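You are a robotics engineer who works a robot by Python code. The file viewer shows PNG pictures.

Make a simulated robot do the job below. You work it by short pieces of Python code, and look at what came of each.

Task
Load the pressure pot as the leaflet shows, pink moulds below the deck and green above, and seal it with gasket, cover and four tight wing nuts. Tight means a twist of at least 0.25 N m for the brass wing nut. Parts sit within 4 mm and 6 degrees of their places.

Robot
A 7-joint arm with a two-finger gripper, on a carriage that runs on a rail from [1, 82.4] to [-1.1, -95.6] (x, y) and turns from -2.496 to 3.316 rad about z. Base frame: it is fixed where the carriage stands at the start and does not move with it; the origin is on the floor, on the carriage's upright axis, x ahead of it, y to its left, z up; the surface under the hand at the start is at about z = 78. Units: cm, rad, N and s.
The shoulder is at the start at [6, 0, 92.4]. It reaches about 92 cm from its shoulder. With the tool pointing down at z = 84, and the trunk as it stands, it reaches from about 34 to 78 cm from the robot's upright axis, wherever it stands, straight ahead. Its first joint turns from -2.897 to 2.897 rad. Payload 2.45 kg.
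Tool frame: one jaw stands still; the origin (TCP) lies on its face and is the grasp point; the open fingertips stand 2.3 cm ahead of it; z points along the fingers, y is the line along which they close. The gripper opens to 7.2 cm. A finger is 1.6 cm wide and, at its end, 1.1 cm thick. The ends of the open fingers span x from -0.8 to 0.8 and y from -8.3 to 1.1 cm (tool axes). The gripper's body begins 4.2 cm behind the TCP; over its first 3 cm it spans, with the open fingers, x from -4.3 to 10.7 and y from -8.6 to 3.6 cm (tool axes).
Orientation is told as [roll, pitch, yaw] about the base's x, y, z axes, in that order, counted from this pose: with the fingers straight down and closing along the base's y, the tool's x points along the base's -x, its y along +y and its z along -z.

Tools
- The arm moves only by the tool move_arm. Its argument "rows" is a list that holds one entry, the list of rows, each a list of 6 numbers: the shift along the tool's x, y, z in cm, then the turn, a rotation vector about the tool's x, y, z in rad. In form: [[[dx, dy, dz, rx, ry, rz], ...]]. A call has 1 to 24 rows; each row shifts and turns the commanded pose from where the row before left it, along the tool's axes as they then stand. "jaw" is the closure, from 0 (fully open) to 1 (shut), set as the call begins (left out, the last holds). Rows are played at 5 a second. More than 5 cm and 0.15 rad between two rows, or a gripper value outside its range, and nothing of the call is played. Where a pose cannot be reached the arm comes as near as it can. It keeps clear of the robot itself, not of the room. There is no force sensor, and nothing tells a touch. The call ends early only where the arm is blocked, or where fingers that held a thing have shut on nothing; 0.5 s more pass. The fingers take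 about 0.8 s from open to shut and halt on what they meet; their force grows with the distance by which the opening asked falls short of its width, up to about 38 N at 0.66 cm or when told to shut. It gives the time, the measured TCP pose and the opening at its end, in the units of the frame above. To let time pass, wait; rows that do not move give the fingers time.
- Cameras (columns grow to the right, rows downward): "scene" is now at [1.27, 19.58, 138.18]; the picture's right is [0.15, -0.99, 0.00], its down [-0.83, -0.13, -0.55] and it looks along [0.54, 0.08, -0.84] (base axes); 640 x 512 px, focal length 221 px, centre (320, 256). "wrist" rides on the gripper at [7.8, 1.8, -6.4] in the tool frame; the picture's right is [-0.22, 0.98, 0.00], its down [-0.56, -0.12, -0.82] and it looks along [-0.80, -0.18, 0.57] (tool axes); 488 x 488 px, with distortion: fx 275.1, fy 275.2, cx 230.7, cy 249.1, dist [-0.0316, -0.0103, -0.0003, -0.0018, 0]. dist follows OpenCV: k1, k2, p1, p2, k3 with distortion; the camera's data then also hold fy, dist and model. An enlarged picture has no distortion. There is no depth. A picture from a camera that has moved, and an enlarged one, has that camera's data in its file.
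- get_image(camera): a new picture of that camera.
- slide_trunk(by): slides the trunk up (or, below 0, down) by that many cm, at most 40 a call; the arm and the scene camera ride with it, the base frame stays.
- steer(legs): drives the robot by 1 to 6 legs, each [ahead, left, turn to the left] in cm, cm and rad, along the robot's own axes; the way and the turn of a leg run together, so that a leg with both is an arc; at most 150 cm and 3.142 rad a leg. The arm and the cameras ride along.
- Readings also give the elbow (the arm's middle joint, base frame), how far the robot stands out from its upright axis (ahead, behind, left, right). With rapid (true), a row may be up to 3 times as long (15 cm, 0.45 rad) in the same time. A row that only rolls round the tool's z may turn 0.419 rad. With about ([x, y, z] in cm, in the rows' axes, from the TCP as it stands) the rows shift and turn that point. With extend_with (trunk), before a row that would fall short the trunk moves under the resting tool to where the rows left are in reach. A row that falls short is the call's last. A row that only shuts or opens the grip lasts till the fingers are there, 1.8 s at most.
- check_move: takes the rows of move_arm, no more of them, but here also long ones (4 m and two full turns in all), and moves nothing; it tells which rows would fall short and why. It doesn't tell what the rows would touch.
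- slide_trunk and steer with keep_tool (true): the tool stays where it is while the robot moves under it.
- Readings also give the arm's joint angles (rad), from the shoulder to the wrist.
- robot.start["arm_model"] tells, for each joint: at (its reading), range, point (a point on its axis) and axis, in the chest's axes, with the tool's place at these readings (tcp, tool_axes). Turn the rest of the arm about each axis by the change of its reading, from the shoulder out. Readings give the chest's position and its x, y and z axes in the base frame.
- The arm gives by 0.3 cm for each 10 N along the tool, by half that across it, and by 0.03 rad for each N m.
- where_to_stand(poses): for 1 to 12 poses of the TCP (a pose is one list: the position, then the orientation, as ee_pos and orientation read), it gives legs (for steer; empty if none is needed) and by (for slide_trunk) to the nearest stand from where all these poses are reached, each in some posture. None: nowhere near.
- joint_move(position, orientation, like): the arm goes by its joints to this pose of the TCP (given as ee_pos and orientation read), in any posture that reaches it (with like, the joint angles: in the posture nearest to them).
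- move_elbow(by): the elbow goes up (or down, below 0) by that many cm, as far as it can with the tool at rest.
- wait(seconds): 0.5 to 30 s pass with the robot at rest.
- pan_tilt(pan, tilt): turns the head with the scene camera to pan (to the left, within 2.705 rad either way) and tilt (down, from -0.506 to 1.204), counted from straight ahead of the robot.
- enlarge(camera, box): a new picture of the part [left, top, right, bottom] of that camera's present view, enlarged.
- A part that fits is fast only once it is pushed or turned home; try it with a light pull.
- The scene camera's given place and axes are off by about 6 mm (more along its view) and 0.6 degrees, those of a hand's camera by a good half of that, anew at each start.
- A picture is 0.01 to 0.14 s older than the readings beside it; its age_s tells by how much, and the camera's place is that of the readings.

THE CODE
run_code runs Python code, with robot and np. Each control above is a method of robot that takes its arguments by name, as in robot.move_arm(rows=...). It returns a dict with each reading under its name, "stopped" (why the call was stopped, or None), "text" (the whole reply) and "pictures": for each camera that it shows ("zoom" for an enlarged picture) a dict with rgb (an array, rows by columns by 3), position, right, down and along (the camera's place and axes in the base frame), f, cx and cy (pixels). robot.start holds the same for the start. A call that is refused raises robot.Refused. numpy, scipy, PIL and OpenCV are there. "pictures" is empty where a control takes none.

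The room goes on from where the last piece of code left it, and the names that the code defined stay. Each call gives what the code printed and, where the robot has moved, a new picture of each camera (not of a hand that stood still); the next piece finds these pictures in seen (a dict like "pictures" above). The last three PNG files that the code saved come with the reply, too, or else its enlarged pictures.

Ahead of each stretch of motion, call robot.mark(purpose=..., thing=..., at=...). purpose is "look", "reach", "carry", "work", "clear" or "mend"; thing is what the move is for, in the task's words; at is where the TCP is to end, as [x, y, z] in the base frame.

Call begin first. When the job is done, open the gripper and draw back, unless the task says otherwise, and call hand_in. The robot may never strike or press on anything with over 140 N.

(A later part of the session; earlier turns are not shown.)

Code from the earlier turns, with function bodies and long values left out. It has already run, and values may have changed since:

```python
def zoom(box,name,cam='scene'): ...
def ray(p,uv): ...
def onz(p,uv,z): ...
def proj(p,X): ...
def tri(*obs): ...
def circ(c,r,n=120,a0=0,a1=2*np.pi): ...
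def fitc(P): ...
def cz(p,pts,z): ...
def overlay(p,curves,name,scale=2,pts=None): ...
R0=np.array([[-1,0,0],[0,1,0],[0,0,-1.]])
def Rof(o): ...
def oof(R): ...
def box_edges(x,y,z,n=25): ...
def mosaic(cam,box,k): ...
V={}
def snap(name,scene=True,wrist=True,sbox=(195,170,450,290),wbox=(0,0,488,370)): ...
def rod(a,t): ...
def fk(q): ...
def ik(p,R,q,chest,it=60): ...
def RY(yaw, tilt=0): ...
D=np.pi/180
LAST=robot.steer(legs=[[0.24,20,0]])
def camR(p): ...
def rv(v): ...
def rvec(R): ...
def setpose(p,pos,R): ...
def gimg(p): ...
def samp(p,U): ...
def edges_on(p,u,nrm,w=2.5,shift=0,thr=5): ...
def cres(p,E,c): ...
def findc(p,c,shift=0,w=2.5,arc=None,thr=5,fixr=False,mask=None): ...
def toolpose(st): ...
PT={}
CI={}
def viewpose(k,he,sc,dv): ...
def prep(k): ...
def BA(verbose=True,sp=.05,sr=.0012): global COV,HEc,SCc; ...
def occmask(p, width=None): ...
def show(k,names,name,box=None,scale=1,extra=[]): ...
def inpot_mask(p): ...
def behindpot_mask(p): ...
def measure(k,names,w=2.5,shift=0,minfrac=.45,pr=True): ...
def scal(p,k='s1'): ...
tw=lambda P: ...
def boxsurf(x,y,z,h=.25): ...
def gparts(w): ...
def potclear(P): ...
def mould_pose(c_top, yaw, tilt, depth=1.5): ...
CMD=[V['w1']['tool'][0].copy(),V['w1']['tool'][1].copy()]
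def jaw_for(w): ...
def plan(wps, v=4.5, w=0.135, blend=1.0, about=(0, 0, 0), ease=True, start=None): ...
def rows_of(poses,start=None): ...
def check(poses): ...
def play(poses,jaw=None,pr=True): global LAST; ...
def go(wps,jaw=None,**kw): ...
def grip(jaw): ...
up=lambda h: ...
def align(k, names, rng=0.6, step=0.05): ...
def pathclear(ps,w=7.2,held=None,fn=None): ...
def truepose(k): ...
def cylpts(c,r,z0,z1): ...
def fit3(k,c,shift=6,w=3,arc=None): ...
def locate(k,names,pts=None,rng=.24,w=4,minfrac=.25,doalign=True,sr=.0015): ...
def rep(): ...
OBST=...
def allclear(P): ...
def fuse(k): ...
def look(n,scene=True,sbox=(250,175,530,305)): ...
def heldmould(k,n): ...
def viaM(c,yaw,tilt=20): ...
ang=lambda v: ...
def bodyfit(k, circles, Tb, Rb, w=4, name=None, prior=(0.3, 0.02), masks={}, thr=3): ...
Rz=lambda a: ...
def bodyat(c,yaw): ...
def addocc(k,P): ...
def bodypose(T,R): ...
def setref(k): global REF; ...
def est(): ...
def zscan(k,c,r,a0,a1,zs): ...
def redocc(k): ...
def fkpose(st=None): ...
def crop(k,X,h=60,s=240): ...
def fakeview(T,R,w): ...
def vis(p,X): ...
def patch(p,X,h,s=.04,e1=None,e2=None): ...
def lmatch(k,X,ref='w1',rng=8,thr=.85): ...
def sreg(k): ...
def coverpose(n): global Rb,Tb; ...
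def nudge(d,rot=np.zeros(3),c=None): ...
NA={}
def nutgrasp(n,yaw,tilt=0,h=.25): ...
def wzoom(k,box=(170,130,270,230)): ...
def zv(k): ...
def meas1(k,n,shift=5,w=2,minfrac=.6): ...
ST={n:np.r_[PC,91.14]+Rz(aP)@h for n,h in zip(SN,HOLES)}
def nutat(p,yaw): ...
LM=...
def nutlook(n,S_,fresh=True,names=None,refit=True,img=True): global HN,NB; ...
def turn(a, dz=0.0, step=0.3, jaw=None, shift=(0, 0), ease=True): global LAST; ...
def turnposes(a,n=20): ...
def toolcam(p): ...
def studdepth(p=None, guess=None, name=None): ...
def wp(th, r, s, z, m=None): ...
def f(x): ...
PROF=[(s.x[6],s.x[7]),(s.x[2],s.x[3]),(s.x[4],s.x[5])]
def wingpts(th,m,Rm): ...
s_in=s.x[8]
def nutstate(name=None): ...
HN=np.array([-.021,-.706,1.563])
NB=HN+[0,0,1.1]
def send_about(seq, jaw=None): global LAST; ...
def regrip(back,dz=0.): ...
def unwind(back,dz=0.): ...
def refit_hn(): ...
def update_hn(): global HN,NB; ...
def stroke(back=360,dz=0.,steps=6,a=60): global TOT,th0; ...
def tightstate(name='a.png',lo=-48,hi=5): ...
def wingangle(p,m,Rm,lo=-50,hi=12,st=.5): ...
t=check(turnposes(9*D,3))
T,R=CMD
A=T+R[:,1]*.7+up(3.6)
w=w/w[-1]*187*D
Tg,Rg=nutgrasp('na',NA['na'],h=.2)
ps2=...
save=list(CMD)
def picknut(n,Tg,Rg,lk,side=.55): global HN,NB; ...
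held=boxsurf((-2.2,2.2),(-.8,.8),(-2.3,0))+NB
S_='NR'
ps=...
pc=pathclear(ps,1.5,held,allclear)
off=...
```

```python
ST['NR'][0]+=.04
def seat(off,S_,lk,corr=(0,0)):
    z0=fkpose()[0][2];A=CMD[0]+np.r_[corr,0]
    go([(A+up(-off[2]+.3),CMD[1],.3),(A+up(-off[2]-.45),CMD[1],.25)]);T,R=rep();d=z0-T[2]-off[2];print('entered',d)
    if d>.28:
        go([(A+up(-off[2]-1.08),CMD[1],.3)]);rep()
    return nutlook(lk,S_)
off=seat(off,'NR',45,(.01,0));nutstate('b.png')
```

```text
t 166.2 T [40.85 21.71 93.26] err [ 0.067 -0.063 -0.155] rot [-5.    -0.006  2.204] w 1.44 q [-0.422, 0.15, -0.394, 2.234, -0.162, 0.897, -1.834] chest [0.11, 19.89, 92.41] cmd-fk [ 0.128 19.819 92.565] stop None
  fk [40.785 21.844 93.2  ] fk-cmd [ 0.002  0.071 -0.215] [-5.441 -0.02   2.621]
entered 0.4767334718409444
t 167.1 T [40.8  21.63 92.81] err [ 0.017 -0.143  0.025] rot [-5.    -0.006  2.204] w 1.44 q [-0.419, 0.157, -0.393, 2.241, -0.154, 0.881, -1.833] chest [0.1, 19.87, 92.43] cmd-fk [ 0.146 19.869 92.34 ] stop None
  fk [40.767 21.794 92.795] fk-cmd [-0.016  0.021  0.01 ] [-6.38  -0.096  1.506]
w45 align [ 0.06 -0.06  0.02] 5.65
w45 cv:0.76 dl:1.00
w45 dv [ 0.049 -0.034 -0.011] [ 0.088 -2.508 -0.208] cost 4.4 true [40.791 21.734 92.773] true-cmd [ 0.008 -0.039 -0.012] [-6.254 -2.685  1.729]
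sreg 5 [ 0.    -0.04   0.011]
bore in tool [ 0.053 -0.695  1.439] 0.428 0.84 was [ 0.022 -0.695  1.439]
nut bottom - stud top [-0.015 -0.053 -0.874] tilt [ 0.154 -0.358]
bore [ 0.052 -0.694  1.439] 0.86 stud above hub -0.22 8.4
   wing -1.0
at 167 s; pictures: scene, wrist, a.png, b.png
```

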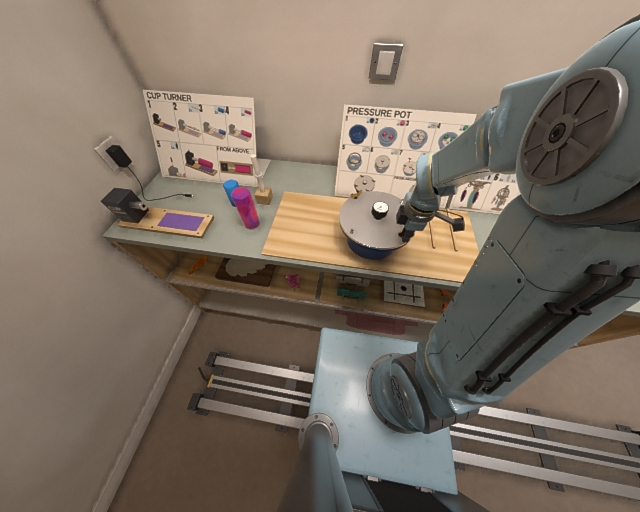

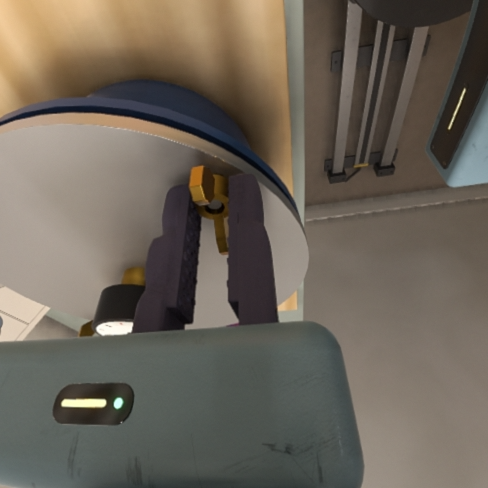

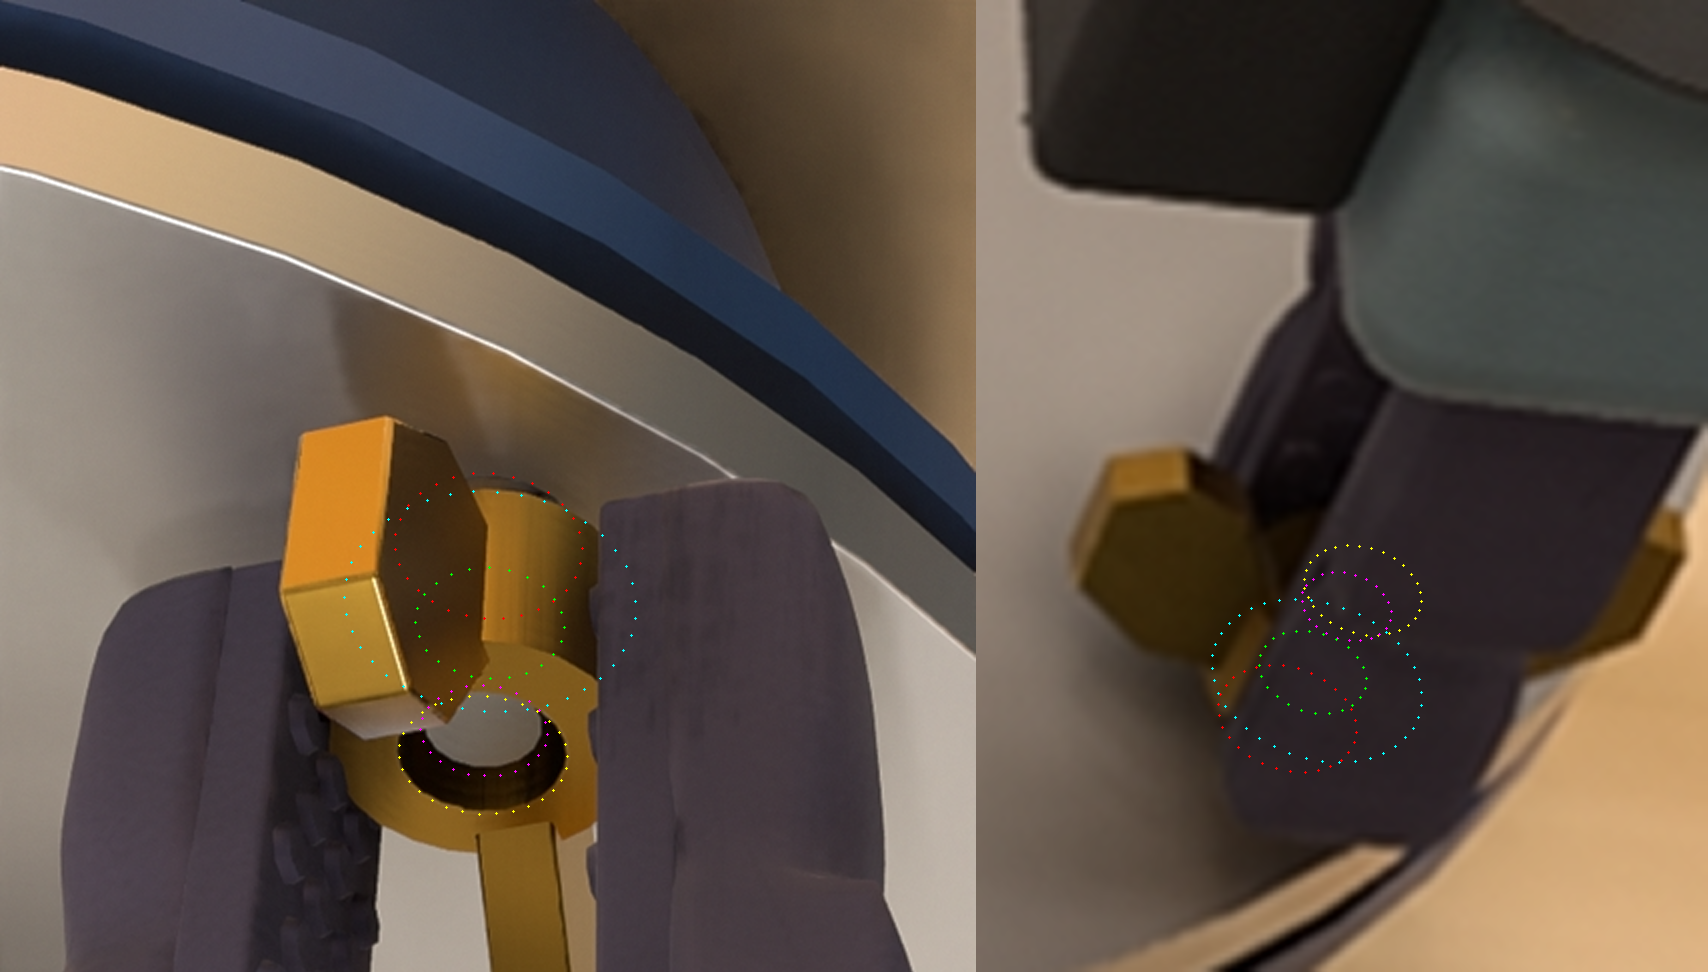

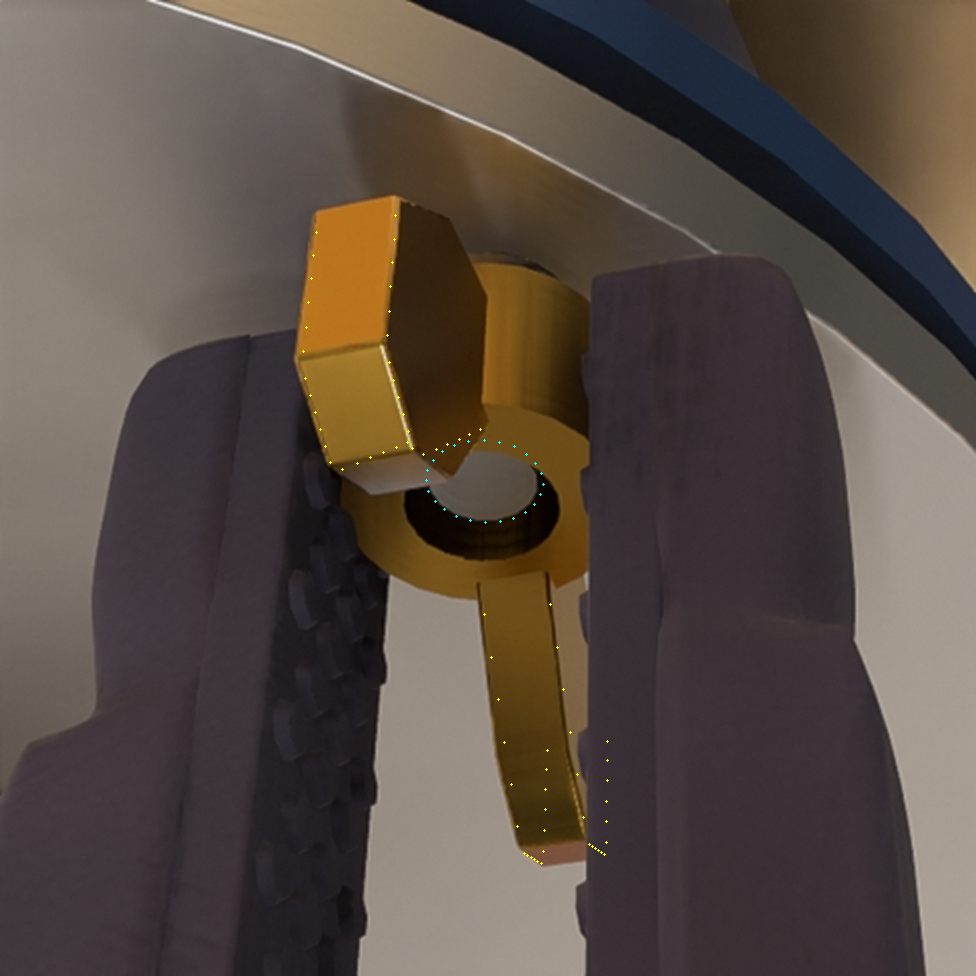

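```python
import inspect
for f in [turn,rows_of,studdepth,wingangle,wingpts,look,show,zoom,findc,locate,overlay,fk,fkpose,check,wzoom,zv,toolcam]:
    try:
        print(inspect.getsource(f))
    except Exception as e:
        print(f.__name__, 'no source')
print([ (j['range']) for j in robot.start['arm_model']['joints']] if 'joints' in robot.start['arm_model'] else robot.start['arm_model'])
print(OBST)
nutstate('a.png')
```

```text
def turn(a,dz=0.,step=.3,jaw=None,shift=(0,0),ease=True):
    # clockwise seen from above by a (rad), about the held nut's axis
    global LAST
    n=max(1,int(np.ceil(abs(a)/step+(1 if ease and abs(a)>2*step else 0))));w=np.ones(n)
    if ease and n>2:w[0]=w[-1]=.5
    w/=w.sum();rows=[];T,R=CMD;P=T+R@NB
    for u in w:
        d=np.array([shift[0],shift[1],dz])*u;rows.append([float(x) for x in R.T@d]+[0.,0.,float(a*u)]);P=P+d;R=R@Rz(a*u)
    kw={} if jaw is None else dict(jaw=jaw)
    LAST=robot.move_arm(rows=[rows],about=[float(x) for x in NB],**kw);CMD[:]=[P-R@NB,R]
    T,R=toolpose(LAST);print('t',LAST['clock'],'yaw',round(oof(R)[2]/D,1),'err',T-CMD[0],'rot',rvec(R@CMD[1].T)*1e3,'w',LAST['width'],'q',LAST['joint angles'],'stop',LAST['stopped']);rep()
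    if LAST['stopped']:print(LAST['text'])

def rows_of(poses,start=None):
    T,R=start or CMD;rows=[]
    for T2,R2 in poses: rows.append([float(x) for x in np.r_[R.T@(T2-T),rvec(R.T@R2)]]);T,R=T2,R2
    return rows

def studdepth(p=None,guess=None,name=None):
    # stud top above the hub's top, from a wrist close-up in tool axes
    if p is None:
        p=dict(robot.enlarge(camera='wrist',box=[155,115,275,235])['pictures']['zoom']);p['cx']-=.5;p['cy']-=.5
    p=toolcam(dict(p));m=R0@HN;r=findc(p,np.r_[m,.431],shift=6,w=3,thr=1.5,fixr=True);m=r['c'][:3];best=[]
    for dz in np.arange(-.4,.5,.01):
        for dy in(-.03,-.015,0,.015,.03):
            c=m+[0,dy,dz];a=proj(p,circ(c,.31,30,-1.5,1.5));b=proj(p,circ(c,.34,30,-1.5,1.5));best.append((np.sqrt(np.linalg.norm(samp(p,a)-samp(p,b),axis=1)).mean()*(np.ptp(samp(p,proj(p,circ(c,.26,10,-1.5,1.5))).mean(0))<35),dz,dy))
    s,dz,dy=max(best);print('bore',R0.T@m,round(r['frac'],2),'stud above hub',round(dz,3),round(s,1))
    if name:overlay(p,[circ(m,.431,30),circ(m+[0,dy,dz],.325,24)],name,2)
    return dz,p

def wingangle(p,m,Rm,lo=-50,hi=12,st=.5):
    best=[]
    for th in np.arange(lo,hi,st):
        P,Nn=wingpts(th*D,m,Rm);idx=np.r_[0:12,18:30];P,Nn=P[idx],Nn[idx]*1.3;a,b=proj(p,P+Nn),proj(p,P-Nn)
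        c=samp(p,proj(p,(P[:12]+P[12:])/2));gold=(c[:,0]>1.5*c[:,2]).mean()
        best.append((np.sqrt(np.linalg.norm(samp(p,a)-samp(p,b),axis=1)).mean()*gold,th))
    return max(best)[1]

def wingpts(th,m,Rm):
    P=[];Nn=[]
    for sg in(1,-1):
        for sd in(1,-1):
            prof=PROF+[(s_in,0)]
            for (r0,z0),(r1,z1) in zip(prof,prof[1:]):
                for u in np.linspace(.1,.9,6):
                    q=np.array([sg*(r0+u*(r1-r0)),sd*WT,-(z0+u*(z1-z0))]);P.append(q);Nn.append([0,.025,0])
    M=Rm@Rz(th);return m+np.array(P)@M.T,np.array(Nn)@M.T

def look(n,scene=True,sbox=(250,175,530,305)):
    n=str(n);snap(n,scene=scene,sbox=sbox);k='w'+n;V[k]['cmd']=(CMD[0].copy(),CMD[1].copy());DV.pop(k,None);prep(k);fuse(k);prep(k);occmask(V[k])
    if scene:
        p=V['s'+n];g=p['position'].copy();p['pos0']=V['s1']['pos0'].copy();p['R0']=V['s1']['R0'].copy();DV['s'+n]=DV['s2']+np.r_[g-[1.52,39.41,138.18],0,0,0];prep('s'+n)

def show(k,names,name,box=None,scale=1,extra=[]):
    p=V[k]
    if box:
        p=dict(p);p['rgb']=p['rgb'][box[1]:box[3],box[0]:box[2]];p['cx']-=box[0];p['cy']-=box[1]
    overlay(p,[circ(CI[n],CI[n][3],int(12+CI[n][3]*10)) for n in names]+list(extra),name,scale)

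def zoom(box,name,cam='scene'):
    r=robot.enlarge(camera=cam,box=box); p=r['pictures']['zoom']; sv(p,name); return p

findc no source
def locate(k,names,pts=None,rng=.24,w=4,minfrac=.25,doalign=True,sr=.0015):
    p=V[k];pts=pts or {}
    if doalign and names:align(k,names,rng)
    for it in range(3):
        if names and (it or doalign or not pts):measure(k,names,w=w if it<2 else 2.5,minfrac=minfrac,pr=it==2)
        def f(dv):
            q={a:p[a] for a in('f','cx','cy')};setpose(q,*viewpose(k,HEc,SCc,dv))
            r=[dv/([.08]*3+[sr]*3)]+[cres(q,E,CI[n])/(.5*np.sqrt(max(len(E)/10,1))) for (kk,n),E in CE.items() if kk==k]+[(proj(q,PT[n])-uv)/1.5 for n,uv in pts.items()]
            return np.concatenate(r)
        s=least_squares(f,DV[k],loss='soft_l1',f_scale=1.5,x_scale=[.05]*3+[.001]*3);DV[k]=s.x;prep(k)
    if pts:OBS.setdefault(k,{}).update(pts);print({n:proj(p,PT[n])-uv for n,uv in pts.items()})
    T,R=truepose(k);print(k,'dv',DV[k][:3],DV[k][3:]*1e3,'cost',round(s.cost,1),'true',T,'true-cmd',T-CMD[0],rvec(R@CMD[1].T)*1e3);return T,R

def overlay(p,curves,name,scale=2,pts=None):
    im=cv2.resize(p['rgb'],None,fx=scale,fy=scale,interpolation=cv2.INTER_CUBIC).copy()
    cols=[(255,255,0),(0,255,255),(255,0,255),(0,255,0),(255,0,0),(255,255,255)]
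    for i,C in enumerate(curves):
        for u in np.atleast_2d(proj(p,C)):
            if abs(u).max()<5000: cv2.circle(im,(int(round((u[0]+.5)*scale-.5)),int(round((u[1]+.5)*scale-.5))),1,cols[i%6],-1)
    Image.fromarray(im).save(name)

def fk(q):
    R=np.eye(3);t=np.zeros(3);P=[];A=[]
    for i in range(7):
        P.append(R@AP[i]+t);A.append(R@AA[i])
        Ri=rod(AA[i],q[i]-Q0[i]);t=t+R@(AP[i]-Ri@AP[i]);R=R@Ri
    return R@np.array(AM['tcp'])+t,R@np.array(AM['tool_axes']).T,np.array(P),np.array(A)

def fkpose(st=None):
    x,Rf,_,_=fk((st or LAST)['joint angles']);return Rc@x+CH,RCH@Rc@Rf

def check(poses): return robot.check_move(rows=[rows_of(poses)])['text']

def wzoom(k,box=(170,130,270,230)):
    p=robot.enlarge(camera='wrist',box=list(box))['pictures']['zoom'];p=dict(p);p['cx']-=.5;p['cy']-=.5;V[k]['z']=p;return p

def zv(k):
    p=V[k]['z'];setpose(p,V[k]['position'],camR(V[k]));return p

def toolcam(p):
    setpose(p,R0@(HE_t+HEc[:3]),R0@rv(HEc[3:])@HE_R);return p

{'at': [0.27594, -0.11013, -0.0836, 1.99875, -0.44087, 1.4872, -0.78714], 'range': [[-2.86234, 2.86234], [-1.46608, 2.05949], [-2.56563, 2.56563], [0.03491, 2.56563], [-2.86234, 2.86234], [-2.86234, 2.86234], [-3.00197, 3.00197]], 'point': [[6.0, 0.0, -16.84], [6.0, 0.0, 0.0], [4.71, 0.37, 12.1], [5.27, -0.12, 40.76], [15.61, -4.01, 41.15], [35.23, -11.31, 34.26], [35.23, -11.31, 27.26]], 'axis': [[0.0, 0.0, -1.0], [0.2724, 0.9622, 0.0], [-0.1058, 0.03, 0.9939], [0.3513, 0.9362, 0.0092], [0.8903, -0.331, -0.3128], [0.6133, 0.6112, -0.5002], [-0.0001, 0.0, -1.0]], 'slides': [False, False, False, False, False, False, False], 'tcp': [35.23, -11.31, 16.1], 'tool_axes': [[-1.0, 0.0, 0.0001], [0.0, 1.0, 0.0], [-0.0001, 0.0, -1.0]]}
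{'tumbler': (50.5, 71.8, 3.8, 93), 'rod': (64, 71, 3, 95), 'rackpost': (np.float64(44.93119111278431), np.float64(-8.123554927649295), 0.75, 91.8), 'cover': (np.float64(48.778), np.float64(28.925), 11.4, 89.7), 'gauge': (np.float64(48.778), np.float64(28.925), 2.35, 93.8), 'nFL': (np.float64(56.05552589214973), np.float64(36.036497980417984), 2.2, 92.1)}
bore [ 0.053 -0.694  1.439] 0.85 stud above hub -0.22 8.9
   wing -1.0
at 167 s; pictures: a.png
```

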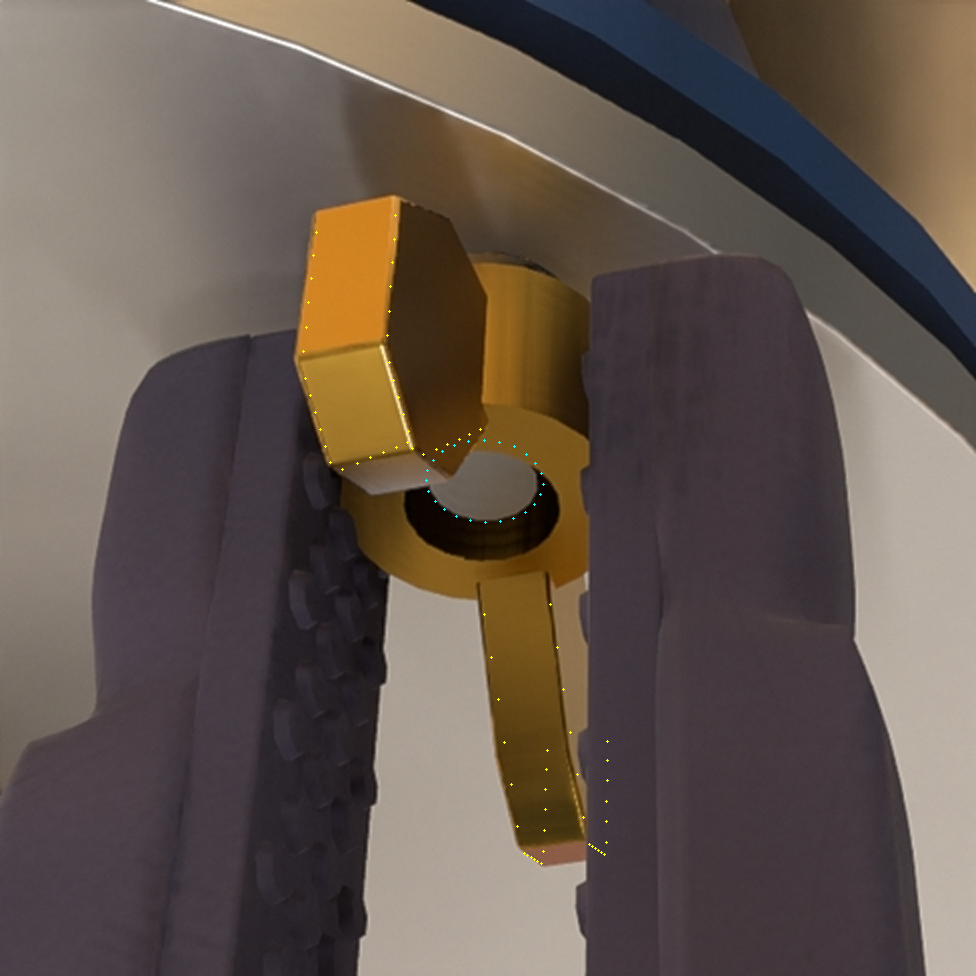

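```python
update_hn()
robot.mark(purpose='work',thing='wing nut',at=[float(x) for x in turnposes(100*D)[-1][0]])
print(pathclear(turnposes(100*D),1.44,fn=allclear))
turn(100*D,-.035,.265);TOT=100
nutstate('a.png');tightstate('b.png');print(PROF,s_in)
```

```text
HN [ 0.018 -0.705  1.474] 1.0049 1.0039 0.85
{'fing': 0.27, 'body': 4.38, 'cam': 9.01, 'conn': 4.37, 'wrist': 6.7}
t 169.4 yaw -10.1 err [ 0.092 -0.026  0.03 ] rot [-3.477 -2.431 -1.472] w 1.44 q [-0.682, 0.204, -0.681, 2.218, -0.056, 0.895, -0.18] stop None
  fk [41.597 22.465 92.757] fk-cmd [-0.031  0.019  0.007] [-3.051 -3.56  -2.258]
bore [ 0.004 -0.709  1.474] 0.89 stud above hub -0.18 10.1
   wing -2.5
   bore [ 0.004 -0.709  1.474] wing -2.5 nut yaw 172.4 lag mrad [-1.5 -2.3 -1.6] -1.8 width 1.44
[(np.float64(2.09083484895439), np.float64(-0.008575137740024068)), (np.float64(2.0559360106620543), np.float64(0.9776430135484975)), (np.float64(1.5991309762132755), np.float64(1.1934044843910712))] 0.6092253221304531
at 170 s; pictures: scene, wrist, a.png, b.png
```

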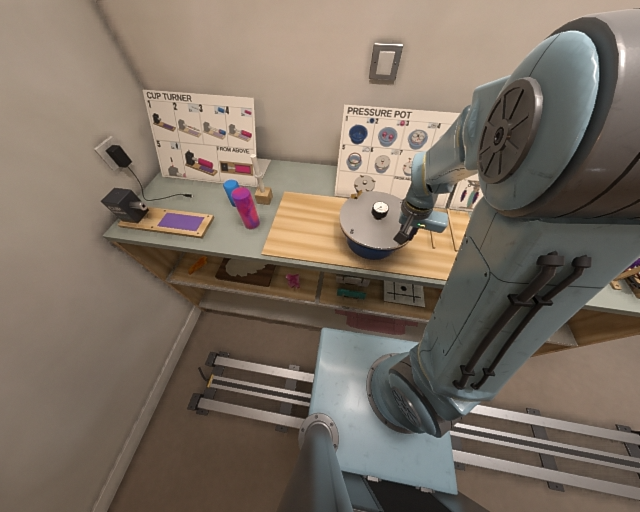

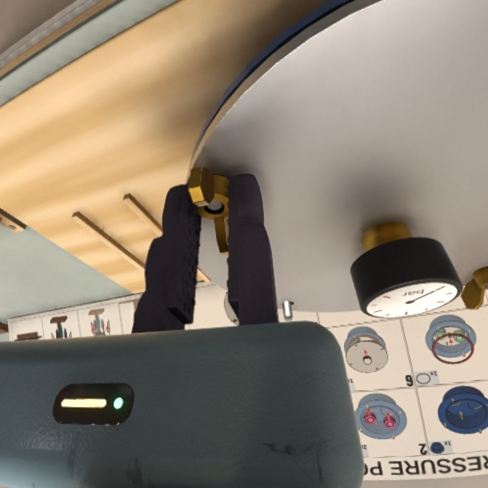

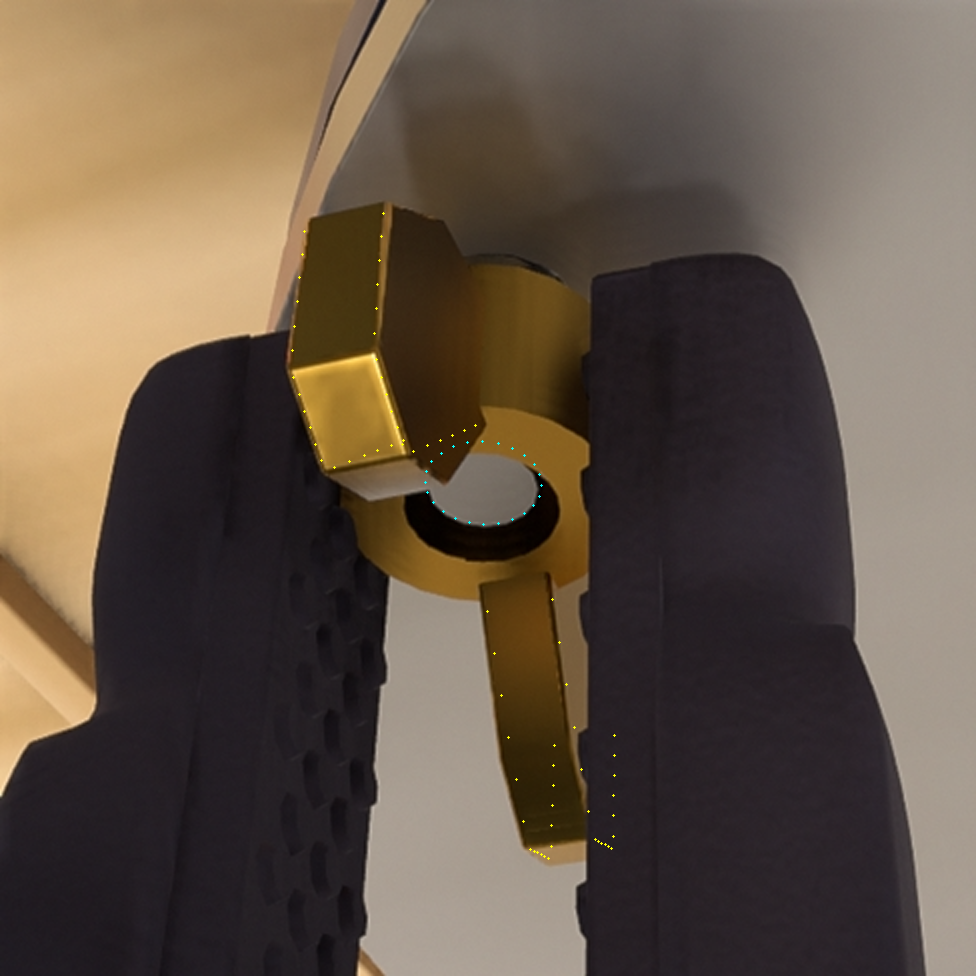

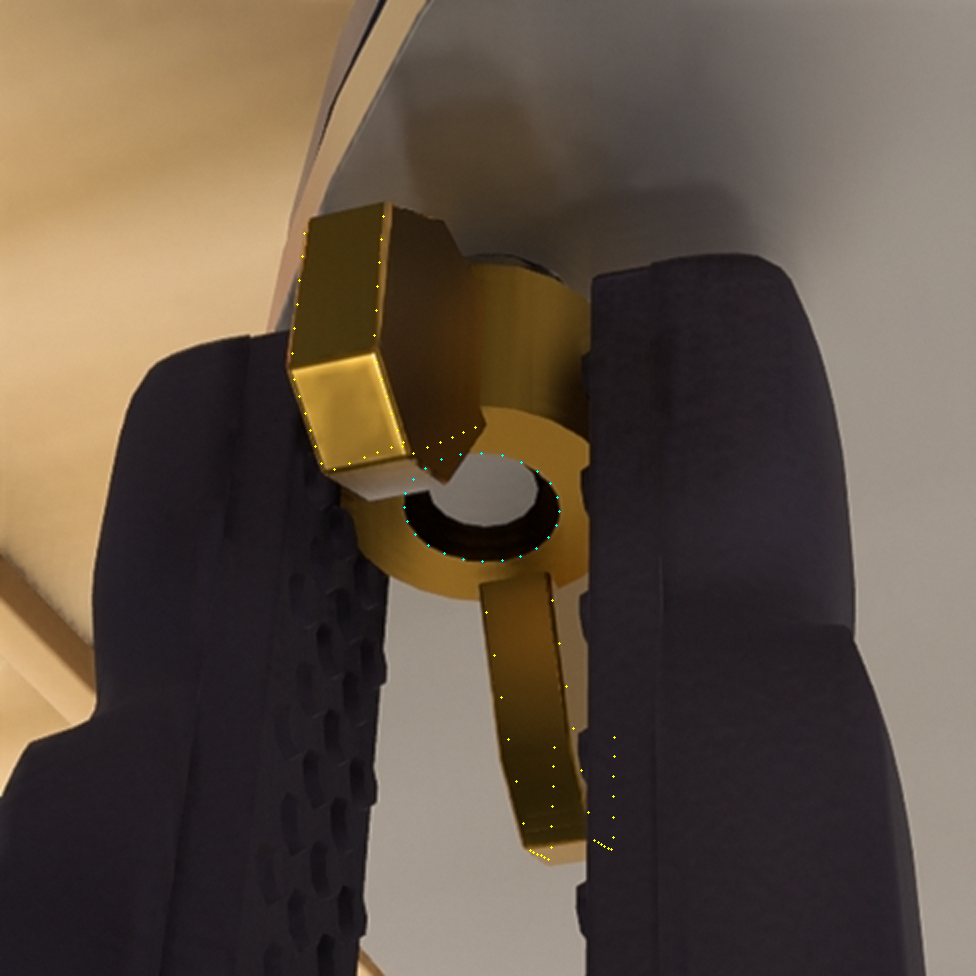

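```python
def rrect(d):
    pts=[(0,-d)]
    for (cx,cy),a0 in(((.75,0.05),-90),((.7,1.0),0),((-.7,1.0),90),((-.75,0.05),180)):
        for a in np.linspace(a0,a0+90,16):pts.append((cx+(d+.05)*np.cos(a*D),cy+(d+.05)*np.sin(a*D)))
    pts.append((0,-d));pts=np.array(pts);s=np.r_[0,np.cumsum(np.linalg.norm(np.diff(pts,axis=0),axis=1))];s/=s[-1]
    return lambda u:np.array([np.interp(u%1,s,pts[:,i]) for i in(0,1)])
def orbit(P,R,n,turns,back,z0,z1,d=1.38,u0=0.):
    # the fixed finger runs clockwise round the stud axis P (command space); the hand turns back by 'back' meanwhile
    f=rrect(d);out=[]
    for u in np.linspace(0,1,n+1)[1:]:
        Ru=R@Rz(-back*u);T=np.r_[P[:2],0]-Ru@np.r_[f(u0+u*turns),0];T[2]=z0+(z1-z0)*u;out.append((T,Ru))
    return out
PAX=CMD[0]+CMD[1]@NB;print(PAX,ST['NR'],fkpose()[0]+fkpose()[1]@NB)
o1=[tuple(CMD)]+orbit(PAX,CMD[1],23,2,70*D,92.95,92.8)
o2=orbit(PAX,o1[-1][1],23,2,60*D,92.8,92.6)
print(pathclear(o1+o2,4.4,fn=allclear));print(check(o1));print(np.round(rows_of(o1),2))
G=gparts(4.4)['fing'];print(min(np.hypot(*((G@R.T+T)[:,:2]-[48.78,28.92]).T).min() for T,R in o1+o2)-2.35)
zoom((330,170,450,270),'a.png')
```

```text
[41.488 21.755 90.176] [41.508 21.75  91.11 ] [41.464 21.767 90.185]
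{'fing': 0.28, 'body': 3.06, 'cam': 8.75, 'conn': 3.63, 'wrist': 5.93}
every row is in reach
[[ 0.    0.    0.    0.    0.    0.  ]
 [-1.1   0.67 -0.19  0.    0.   -0.05]
 [-0.83 -0.67  0.01  0.    0.   -0.05]
 [-0.12 -1.07  0.01  0.    0.   -0.05]
 [ 0.17 -1.05  0.01  0.    0.   -0.05]
 [ 0.86 -0.57  0.01  0.    0.   -0.05]
 [ 1.07 -0.03  0.01  0.    0.   -0.05]
 [ 1.04  0.14  0.01  0.    0.   -0.05]
 [ 0.58  0.85  0.01  0.    0.   -0.05]
 [ 0.07  1.08  0.01  0.    0.   -0.05]
 [-0.42  0.97  0.01  0.    0.   -0.05]
 [-1.04  0.33  0.01  0.    0.   -0.05]
 [-1.12  0.03  0.01  0.    0.   -0.05]
 [-1.05 -0.28  0.01  0.    0.   -0.05]
 [-0.47 -0.95  0.01  0.    0.   -0.05]
 [ 0.01 -1.08  0.01  0.    0.   -0.05]
 [ 0.53 -0.88  0.01  0.    0.   -0.05]
 [ 1.03 -0.2   0.01  0.    0.   -0.05]
 [ 1.07 -0.03  0.01  0.    0.   -0.05]
 [ 0.89  0.52  0.01  0.    0.   -0.05]
 [ 0.23  1.04  0.01  0.    0.   -0.05]
 [-0.07  1.07  0.01  0.    0.   -0.05]
 [-0.8   0.71  0.01  0.    0.   -0.05]
 [-1.12  0.07  0.01  0.    0.   -0.05]]
0.7674395397531302
at 170 s; pictures: scene, wrist, a.png
```

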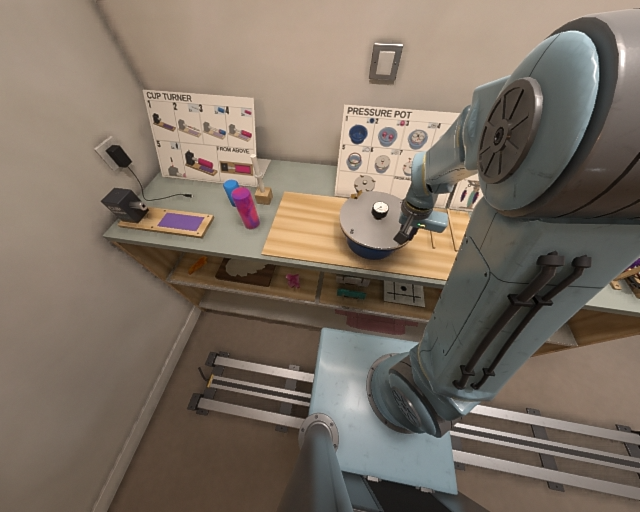

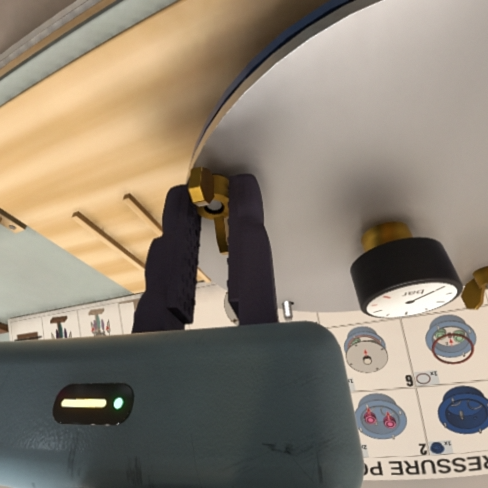

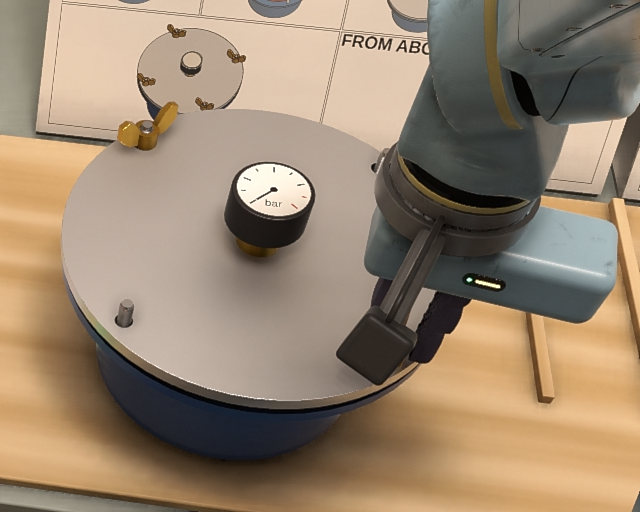

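```python
robot.mark(purpose='work',thing='wing nut',at=[float(x) for x in o1[-1][0]])
play(o1,jaw_for(4.4));rep()
def freenut(S_,zhub,name='a.png',lo=-75,hi=15):
    # nut on its stud, not held: bore, stud depth and wing angle in tool axes
    T,R=fkpose();h=R.T@(np.r_[ST[S_][:2],zhub]-T)
    p=dict(robot.enlarge(camera='wrist',box=[125,125,275,275])['pictures']['zoom']);p['cx']-=.5;p['cy']-=.5;toolcam(p)
    r=findc(p,np.r_[R0@h,.431],shift=40,w=3,thr=1.5,fixr=True);m=r['c'][:3];best=[]
    for dz in np.arange(-.3,.4,.01):
        for dy in(-.03,-.015,0,.015,.03):
            c=m+[0,dy,dz];a=proj(p,circ(c,.31,30,-1.5,1.5));b=proj(p,circ(c,.34,30,-1.5,1.5));best.append((np.sqrt(np.linalg.norm(samp(p,a)-samp(p,b),axis=1)).mean()*(np.ptp(samp(p,proj(p,circ(c,.26,10,-1.5,1.5))).mean(0))<35),dz,dy))
    s,dz,dy=max(best);th=wingangle(p,m,R0,lo,hi);print('bore',R0.T@m,'pred',h,round(r['frac'],2),'stud above hub',round(dz,3),'wing',th)
    overlay(p,[wingpts(th*D,m,R0)[0],circ(m,.431,24),circ(m+[0,dy,dz],.325,24)],name,1);return dz,th,R0.T@m
freenut('NR',91.07)
```

```text
t 175.1 T [40.23 22.39 92.61] err [-0.063 -0.055 -0.19 ] rot [-2.599  1.499  0.802] w 4.46 q [-0.452, 0.152, -0.405, 2.262, -0.143, 0.867, -1.292] chest [0.12, 19.91, 92.46] cmd-fk [ 0.313 19.797 92.692] stop None
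  fk [40.11  22.538 92.458] fk-cmd [-0.183  0.093 -0.342] [-2.281  3.539  3.012]
bore [ 0.027 -1.48   1.384] pred [-0.017 -1.608  1.384] 1.0 stud above hub 0.02 wing -56.5
at 175 s; pictures: scene, wrist, a.png
```

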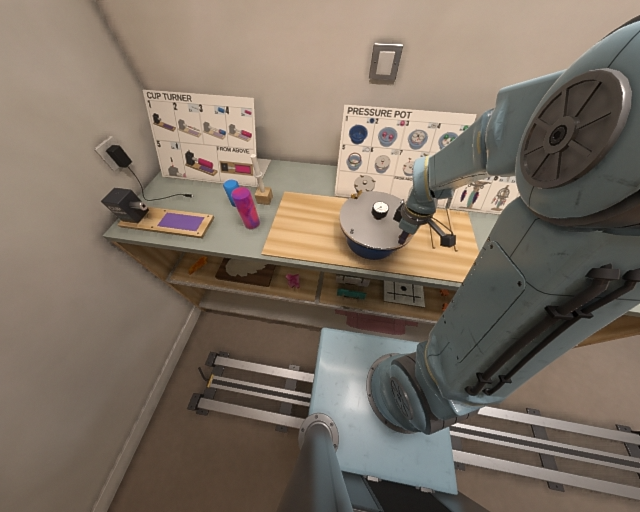

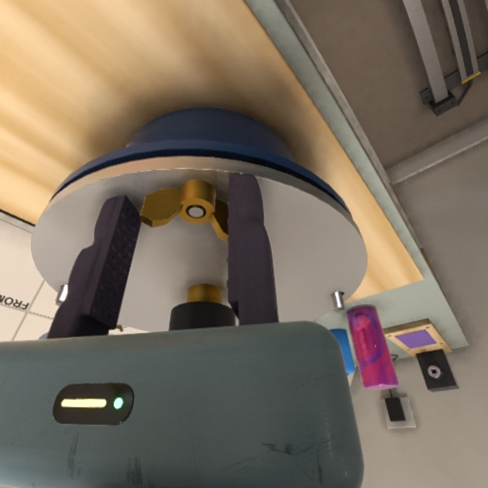

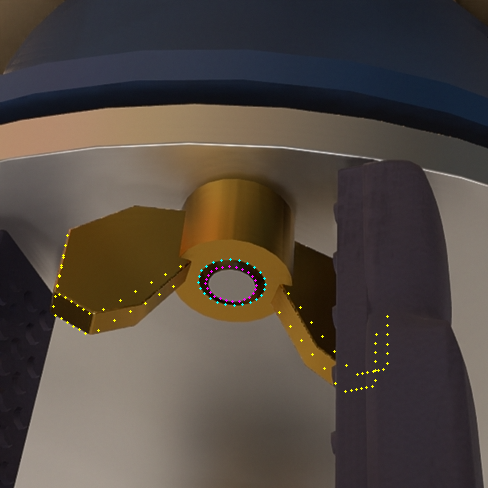

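```python
def orbit_end(P,R,z):
    out=[]
    for s in((-.12,-.98),(0,-.72)):
        T=np.r_[P[:2],0]-R@np.r_[s,0];T[2]=z;out.append((T,R))
    return out
o2=orbit(PAX,CMD[1],22,1.95,50*D,92.8,92.78);o2+=orbit_end(PAX,o2[-1][1],92.72)
robot.mark(purpose='work',thing='wing nut',at=[float(x) for x in o2[-1][0]])
play(o2);rep();freenut('NR',90.85)
```

```text
t 180.3 T [40.6  21.54 92.47] err [-0.211  0.031 -0.25 ] rot [-1.618  1.543 -6.863] w 4.46 q [-0.309, 0.152, -0.279, 2.251, -0.169, 0.867, -2.157] chest [0.1, 19.89, 92.43] cmd-fk [ 0.362 19.783 92.541] stop None
  fk [40.58  21.616 92.529] fk-cmd [-0.232  0.107 -0.191] [-1.742 -0.135 -3.41 ]
bore [ 0.12  -0.955  1.678] pred [ 0.185 -0.92   1.678] 0.74 stud above hub 0.26 wing -38.5
at 180 s; pictures: scene, wrist, a.png
```

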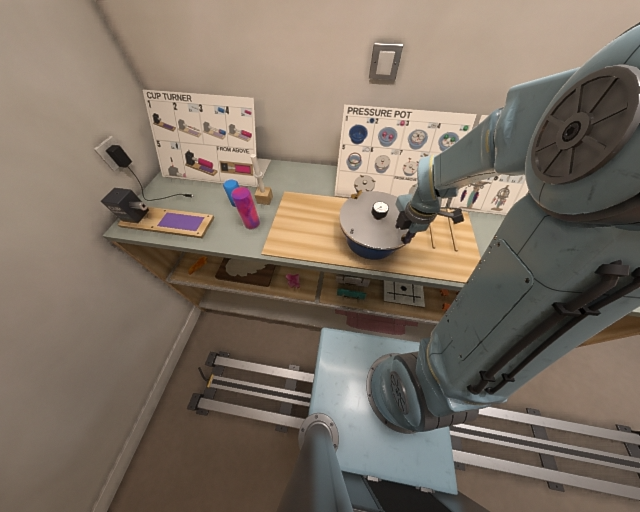

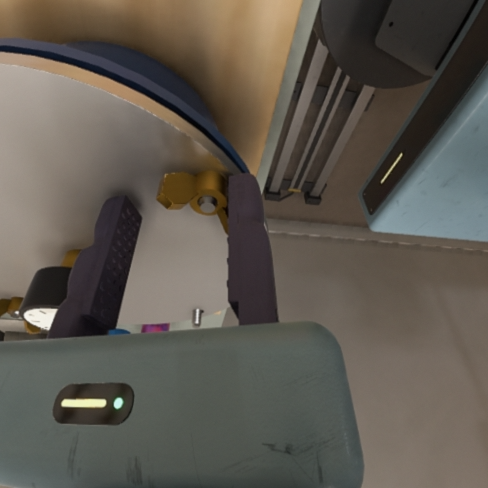

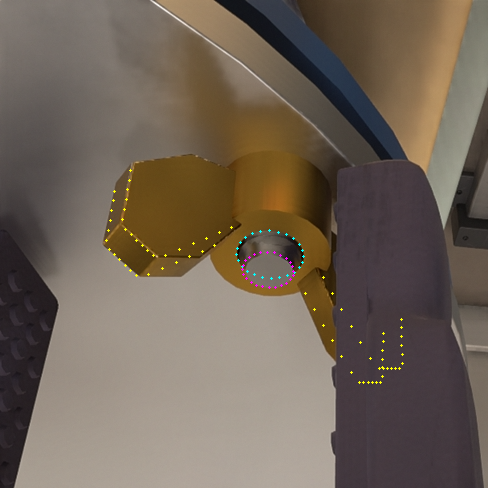

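```python
robot.mark(purpose='work',thing='wing nut',at=[float(x) for x in turnposes(85*D)[-1][0]])
grip(1.0);HN=np.array([.06,-.72,1.66]);update_hn();tightstate('b.png')
print(CMD[0]+CMD[1]@NB,PAX);NBm=NB.copy();NB=np.array([0,-.72,NB[2]])
turn(62*D,-.02,.22);tightstate('a.png');nutstate()
```

```text
t 181.3 T [40.75 21.62 92.61] err [-0.061  0.111 -0.11 ] rot [-6.406  2.994 -1.875] w 1.36 q [-0.311, 0.157, -0.278, 2.244, -0.171, 0.871, -2.157] chest [0.13, 19.89, 92.43] cmd-fk [ 0.152 19.673 92.537] stop None
HN [ 0.087 -0.688  1.708] 1.0133 0.9984 0.75
   bore [ 0.088 -0.687  1.708] wing -26.5 nut yaw 136.5 lag mrad [-1.9 -0.7  0.2] -0.8 width 1.36
[41.487 21.662 89.912] [41.488 21.755 90.176]
t 182.9 yaw 48.9 err [ 0.037  0.083 -0.17 ] rot [-5.647 -0.342 16.25 ] w 1.36 q [-0.433, 0.168, -0.394, 2.239, -0.143, 0.871, -1.105] stop None
  fk [40.976 22.349 92.488] fk-cmd [ 0.023  0.112 -0.212] [-5.643 -0.737 16.708]
   bore [ 0.082 -0.693  1.708] wing -29.0 nut yaw 78.0 lag mrad [16.2 16.7 17.2] 16.7 width 1.36
bore [ 0.082 -0.693  1.708] 0.7 stud above hub 0.28 6.7
   wing -29.5
at 183 s; pictures: scene, wrist, b.png, a.png
```

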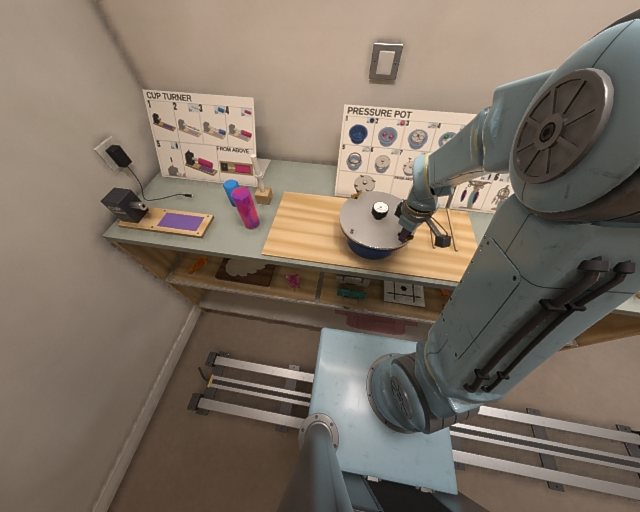

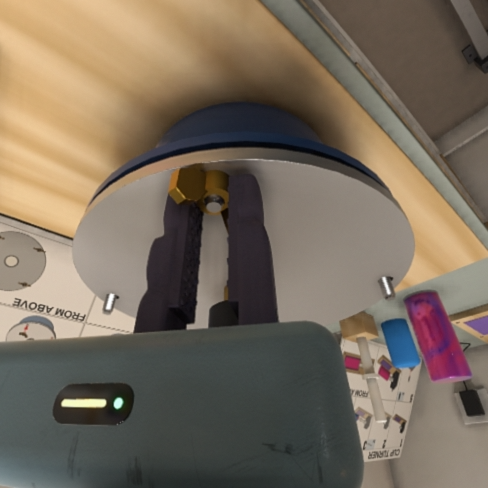

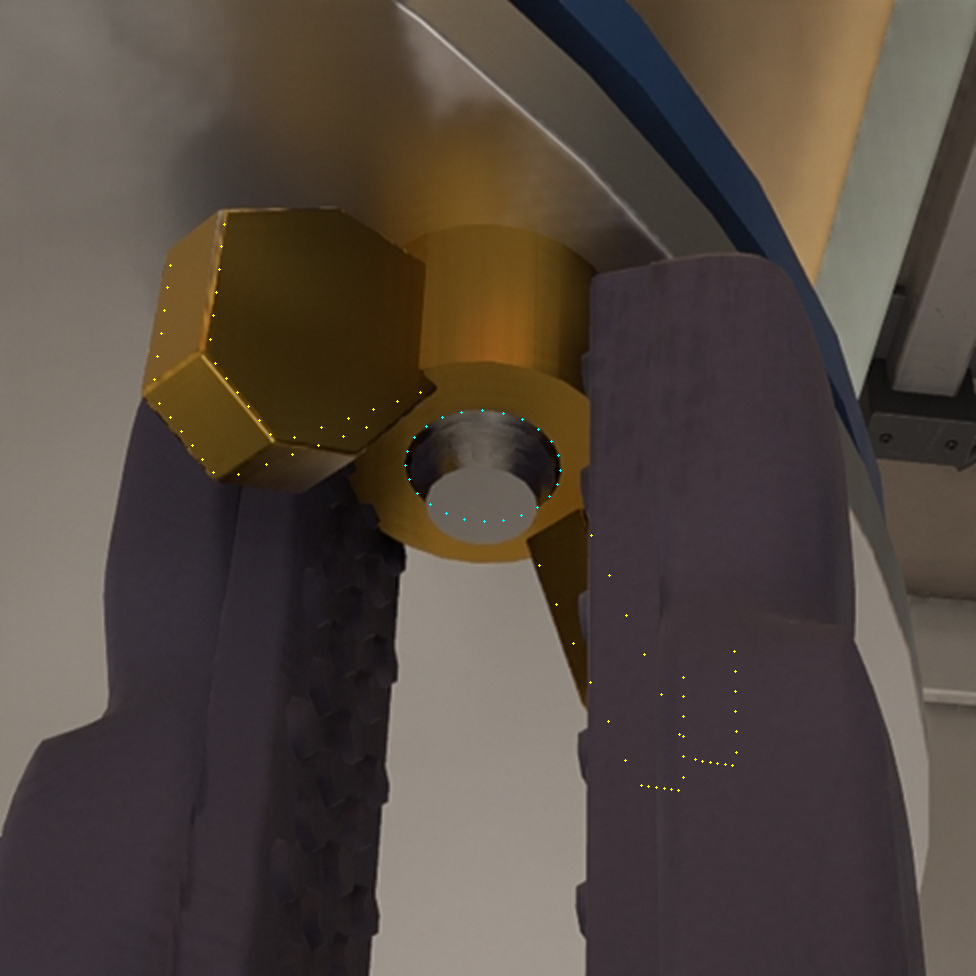

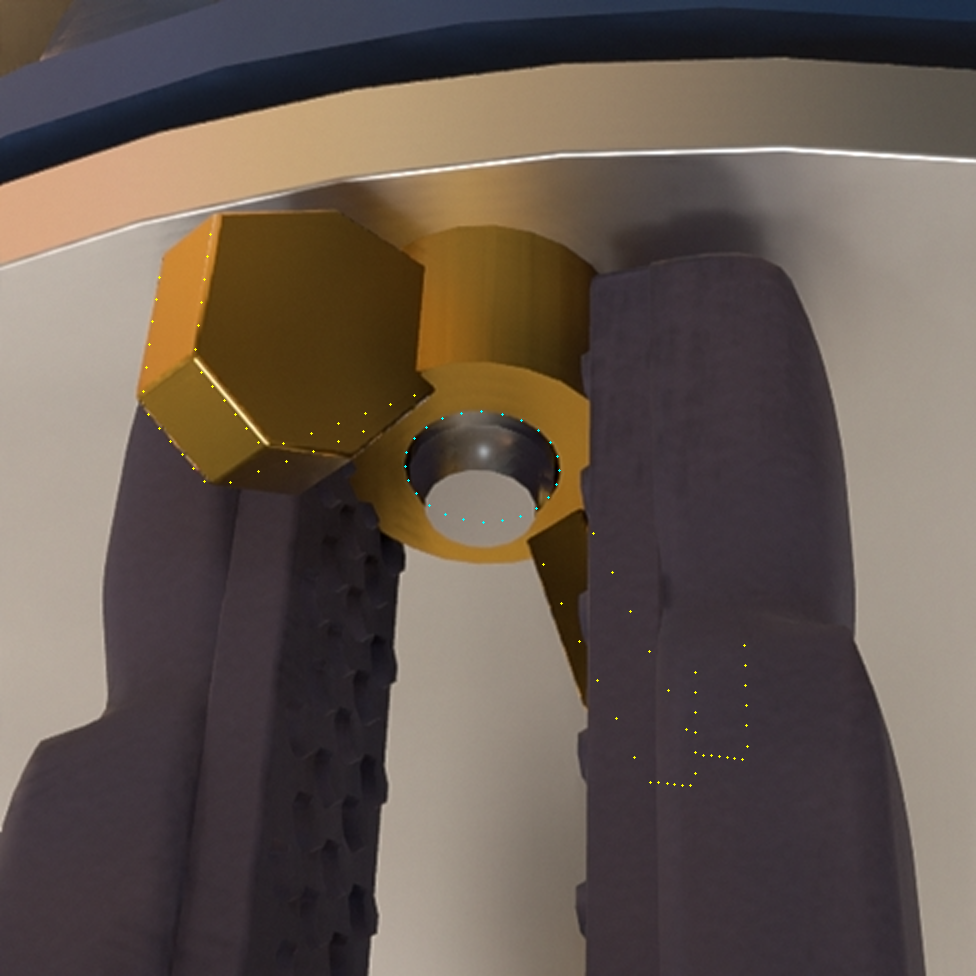

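```python
turn(12*D,0,.07,ease=False);tightstate('a.png')
```

```text
t 183.8 yaw 37.1 err [ 0.145  0.063 -0.33 ] rot [-5.622 -4.17  19.681] w 1.42 q [-0.457, 0.169, -0.419, 2.239, -0.133, 0.866, -0.904] stop None
  fk [41.056 22.43  92.508] fk-cmd [-0.008  0.093 -0.192] [-4.215 -5.992 19.685]
   bore [ 0.026 -0.723  1.708] wing -34.0 nut yaw 71.1 lag mrad [19.7 19.7 20.4] 19.9 width 1.42
at 184 s; pictures: scene, wrist, a.png
```

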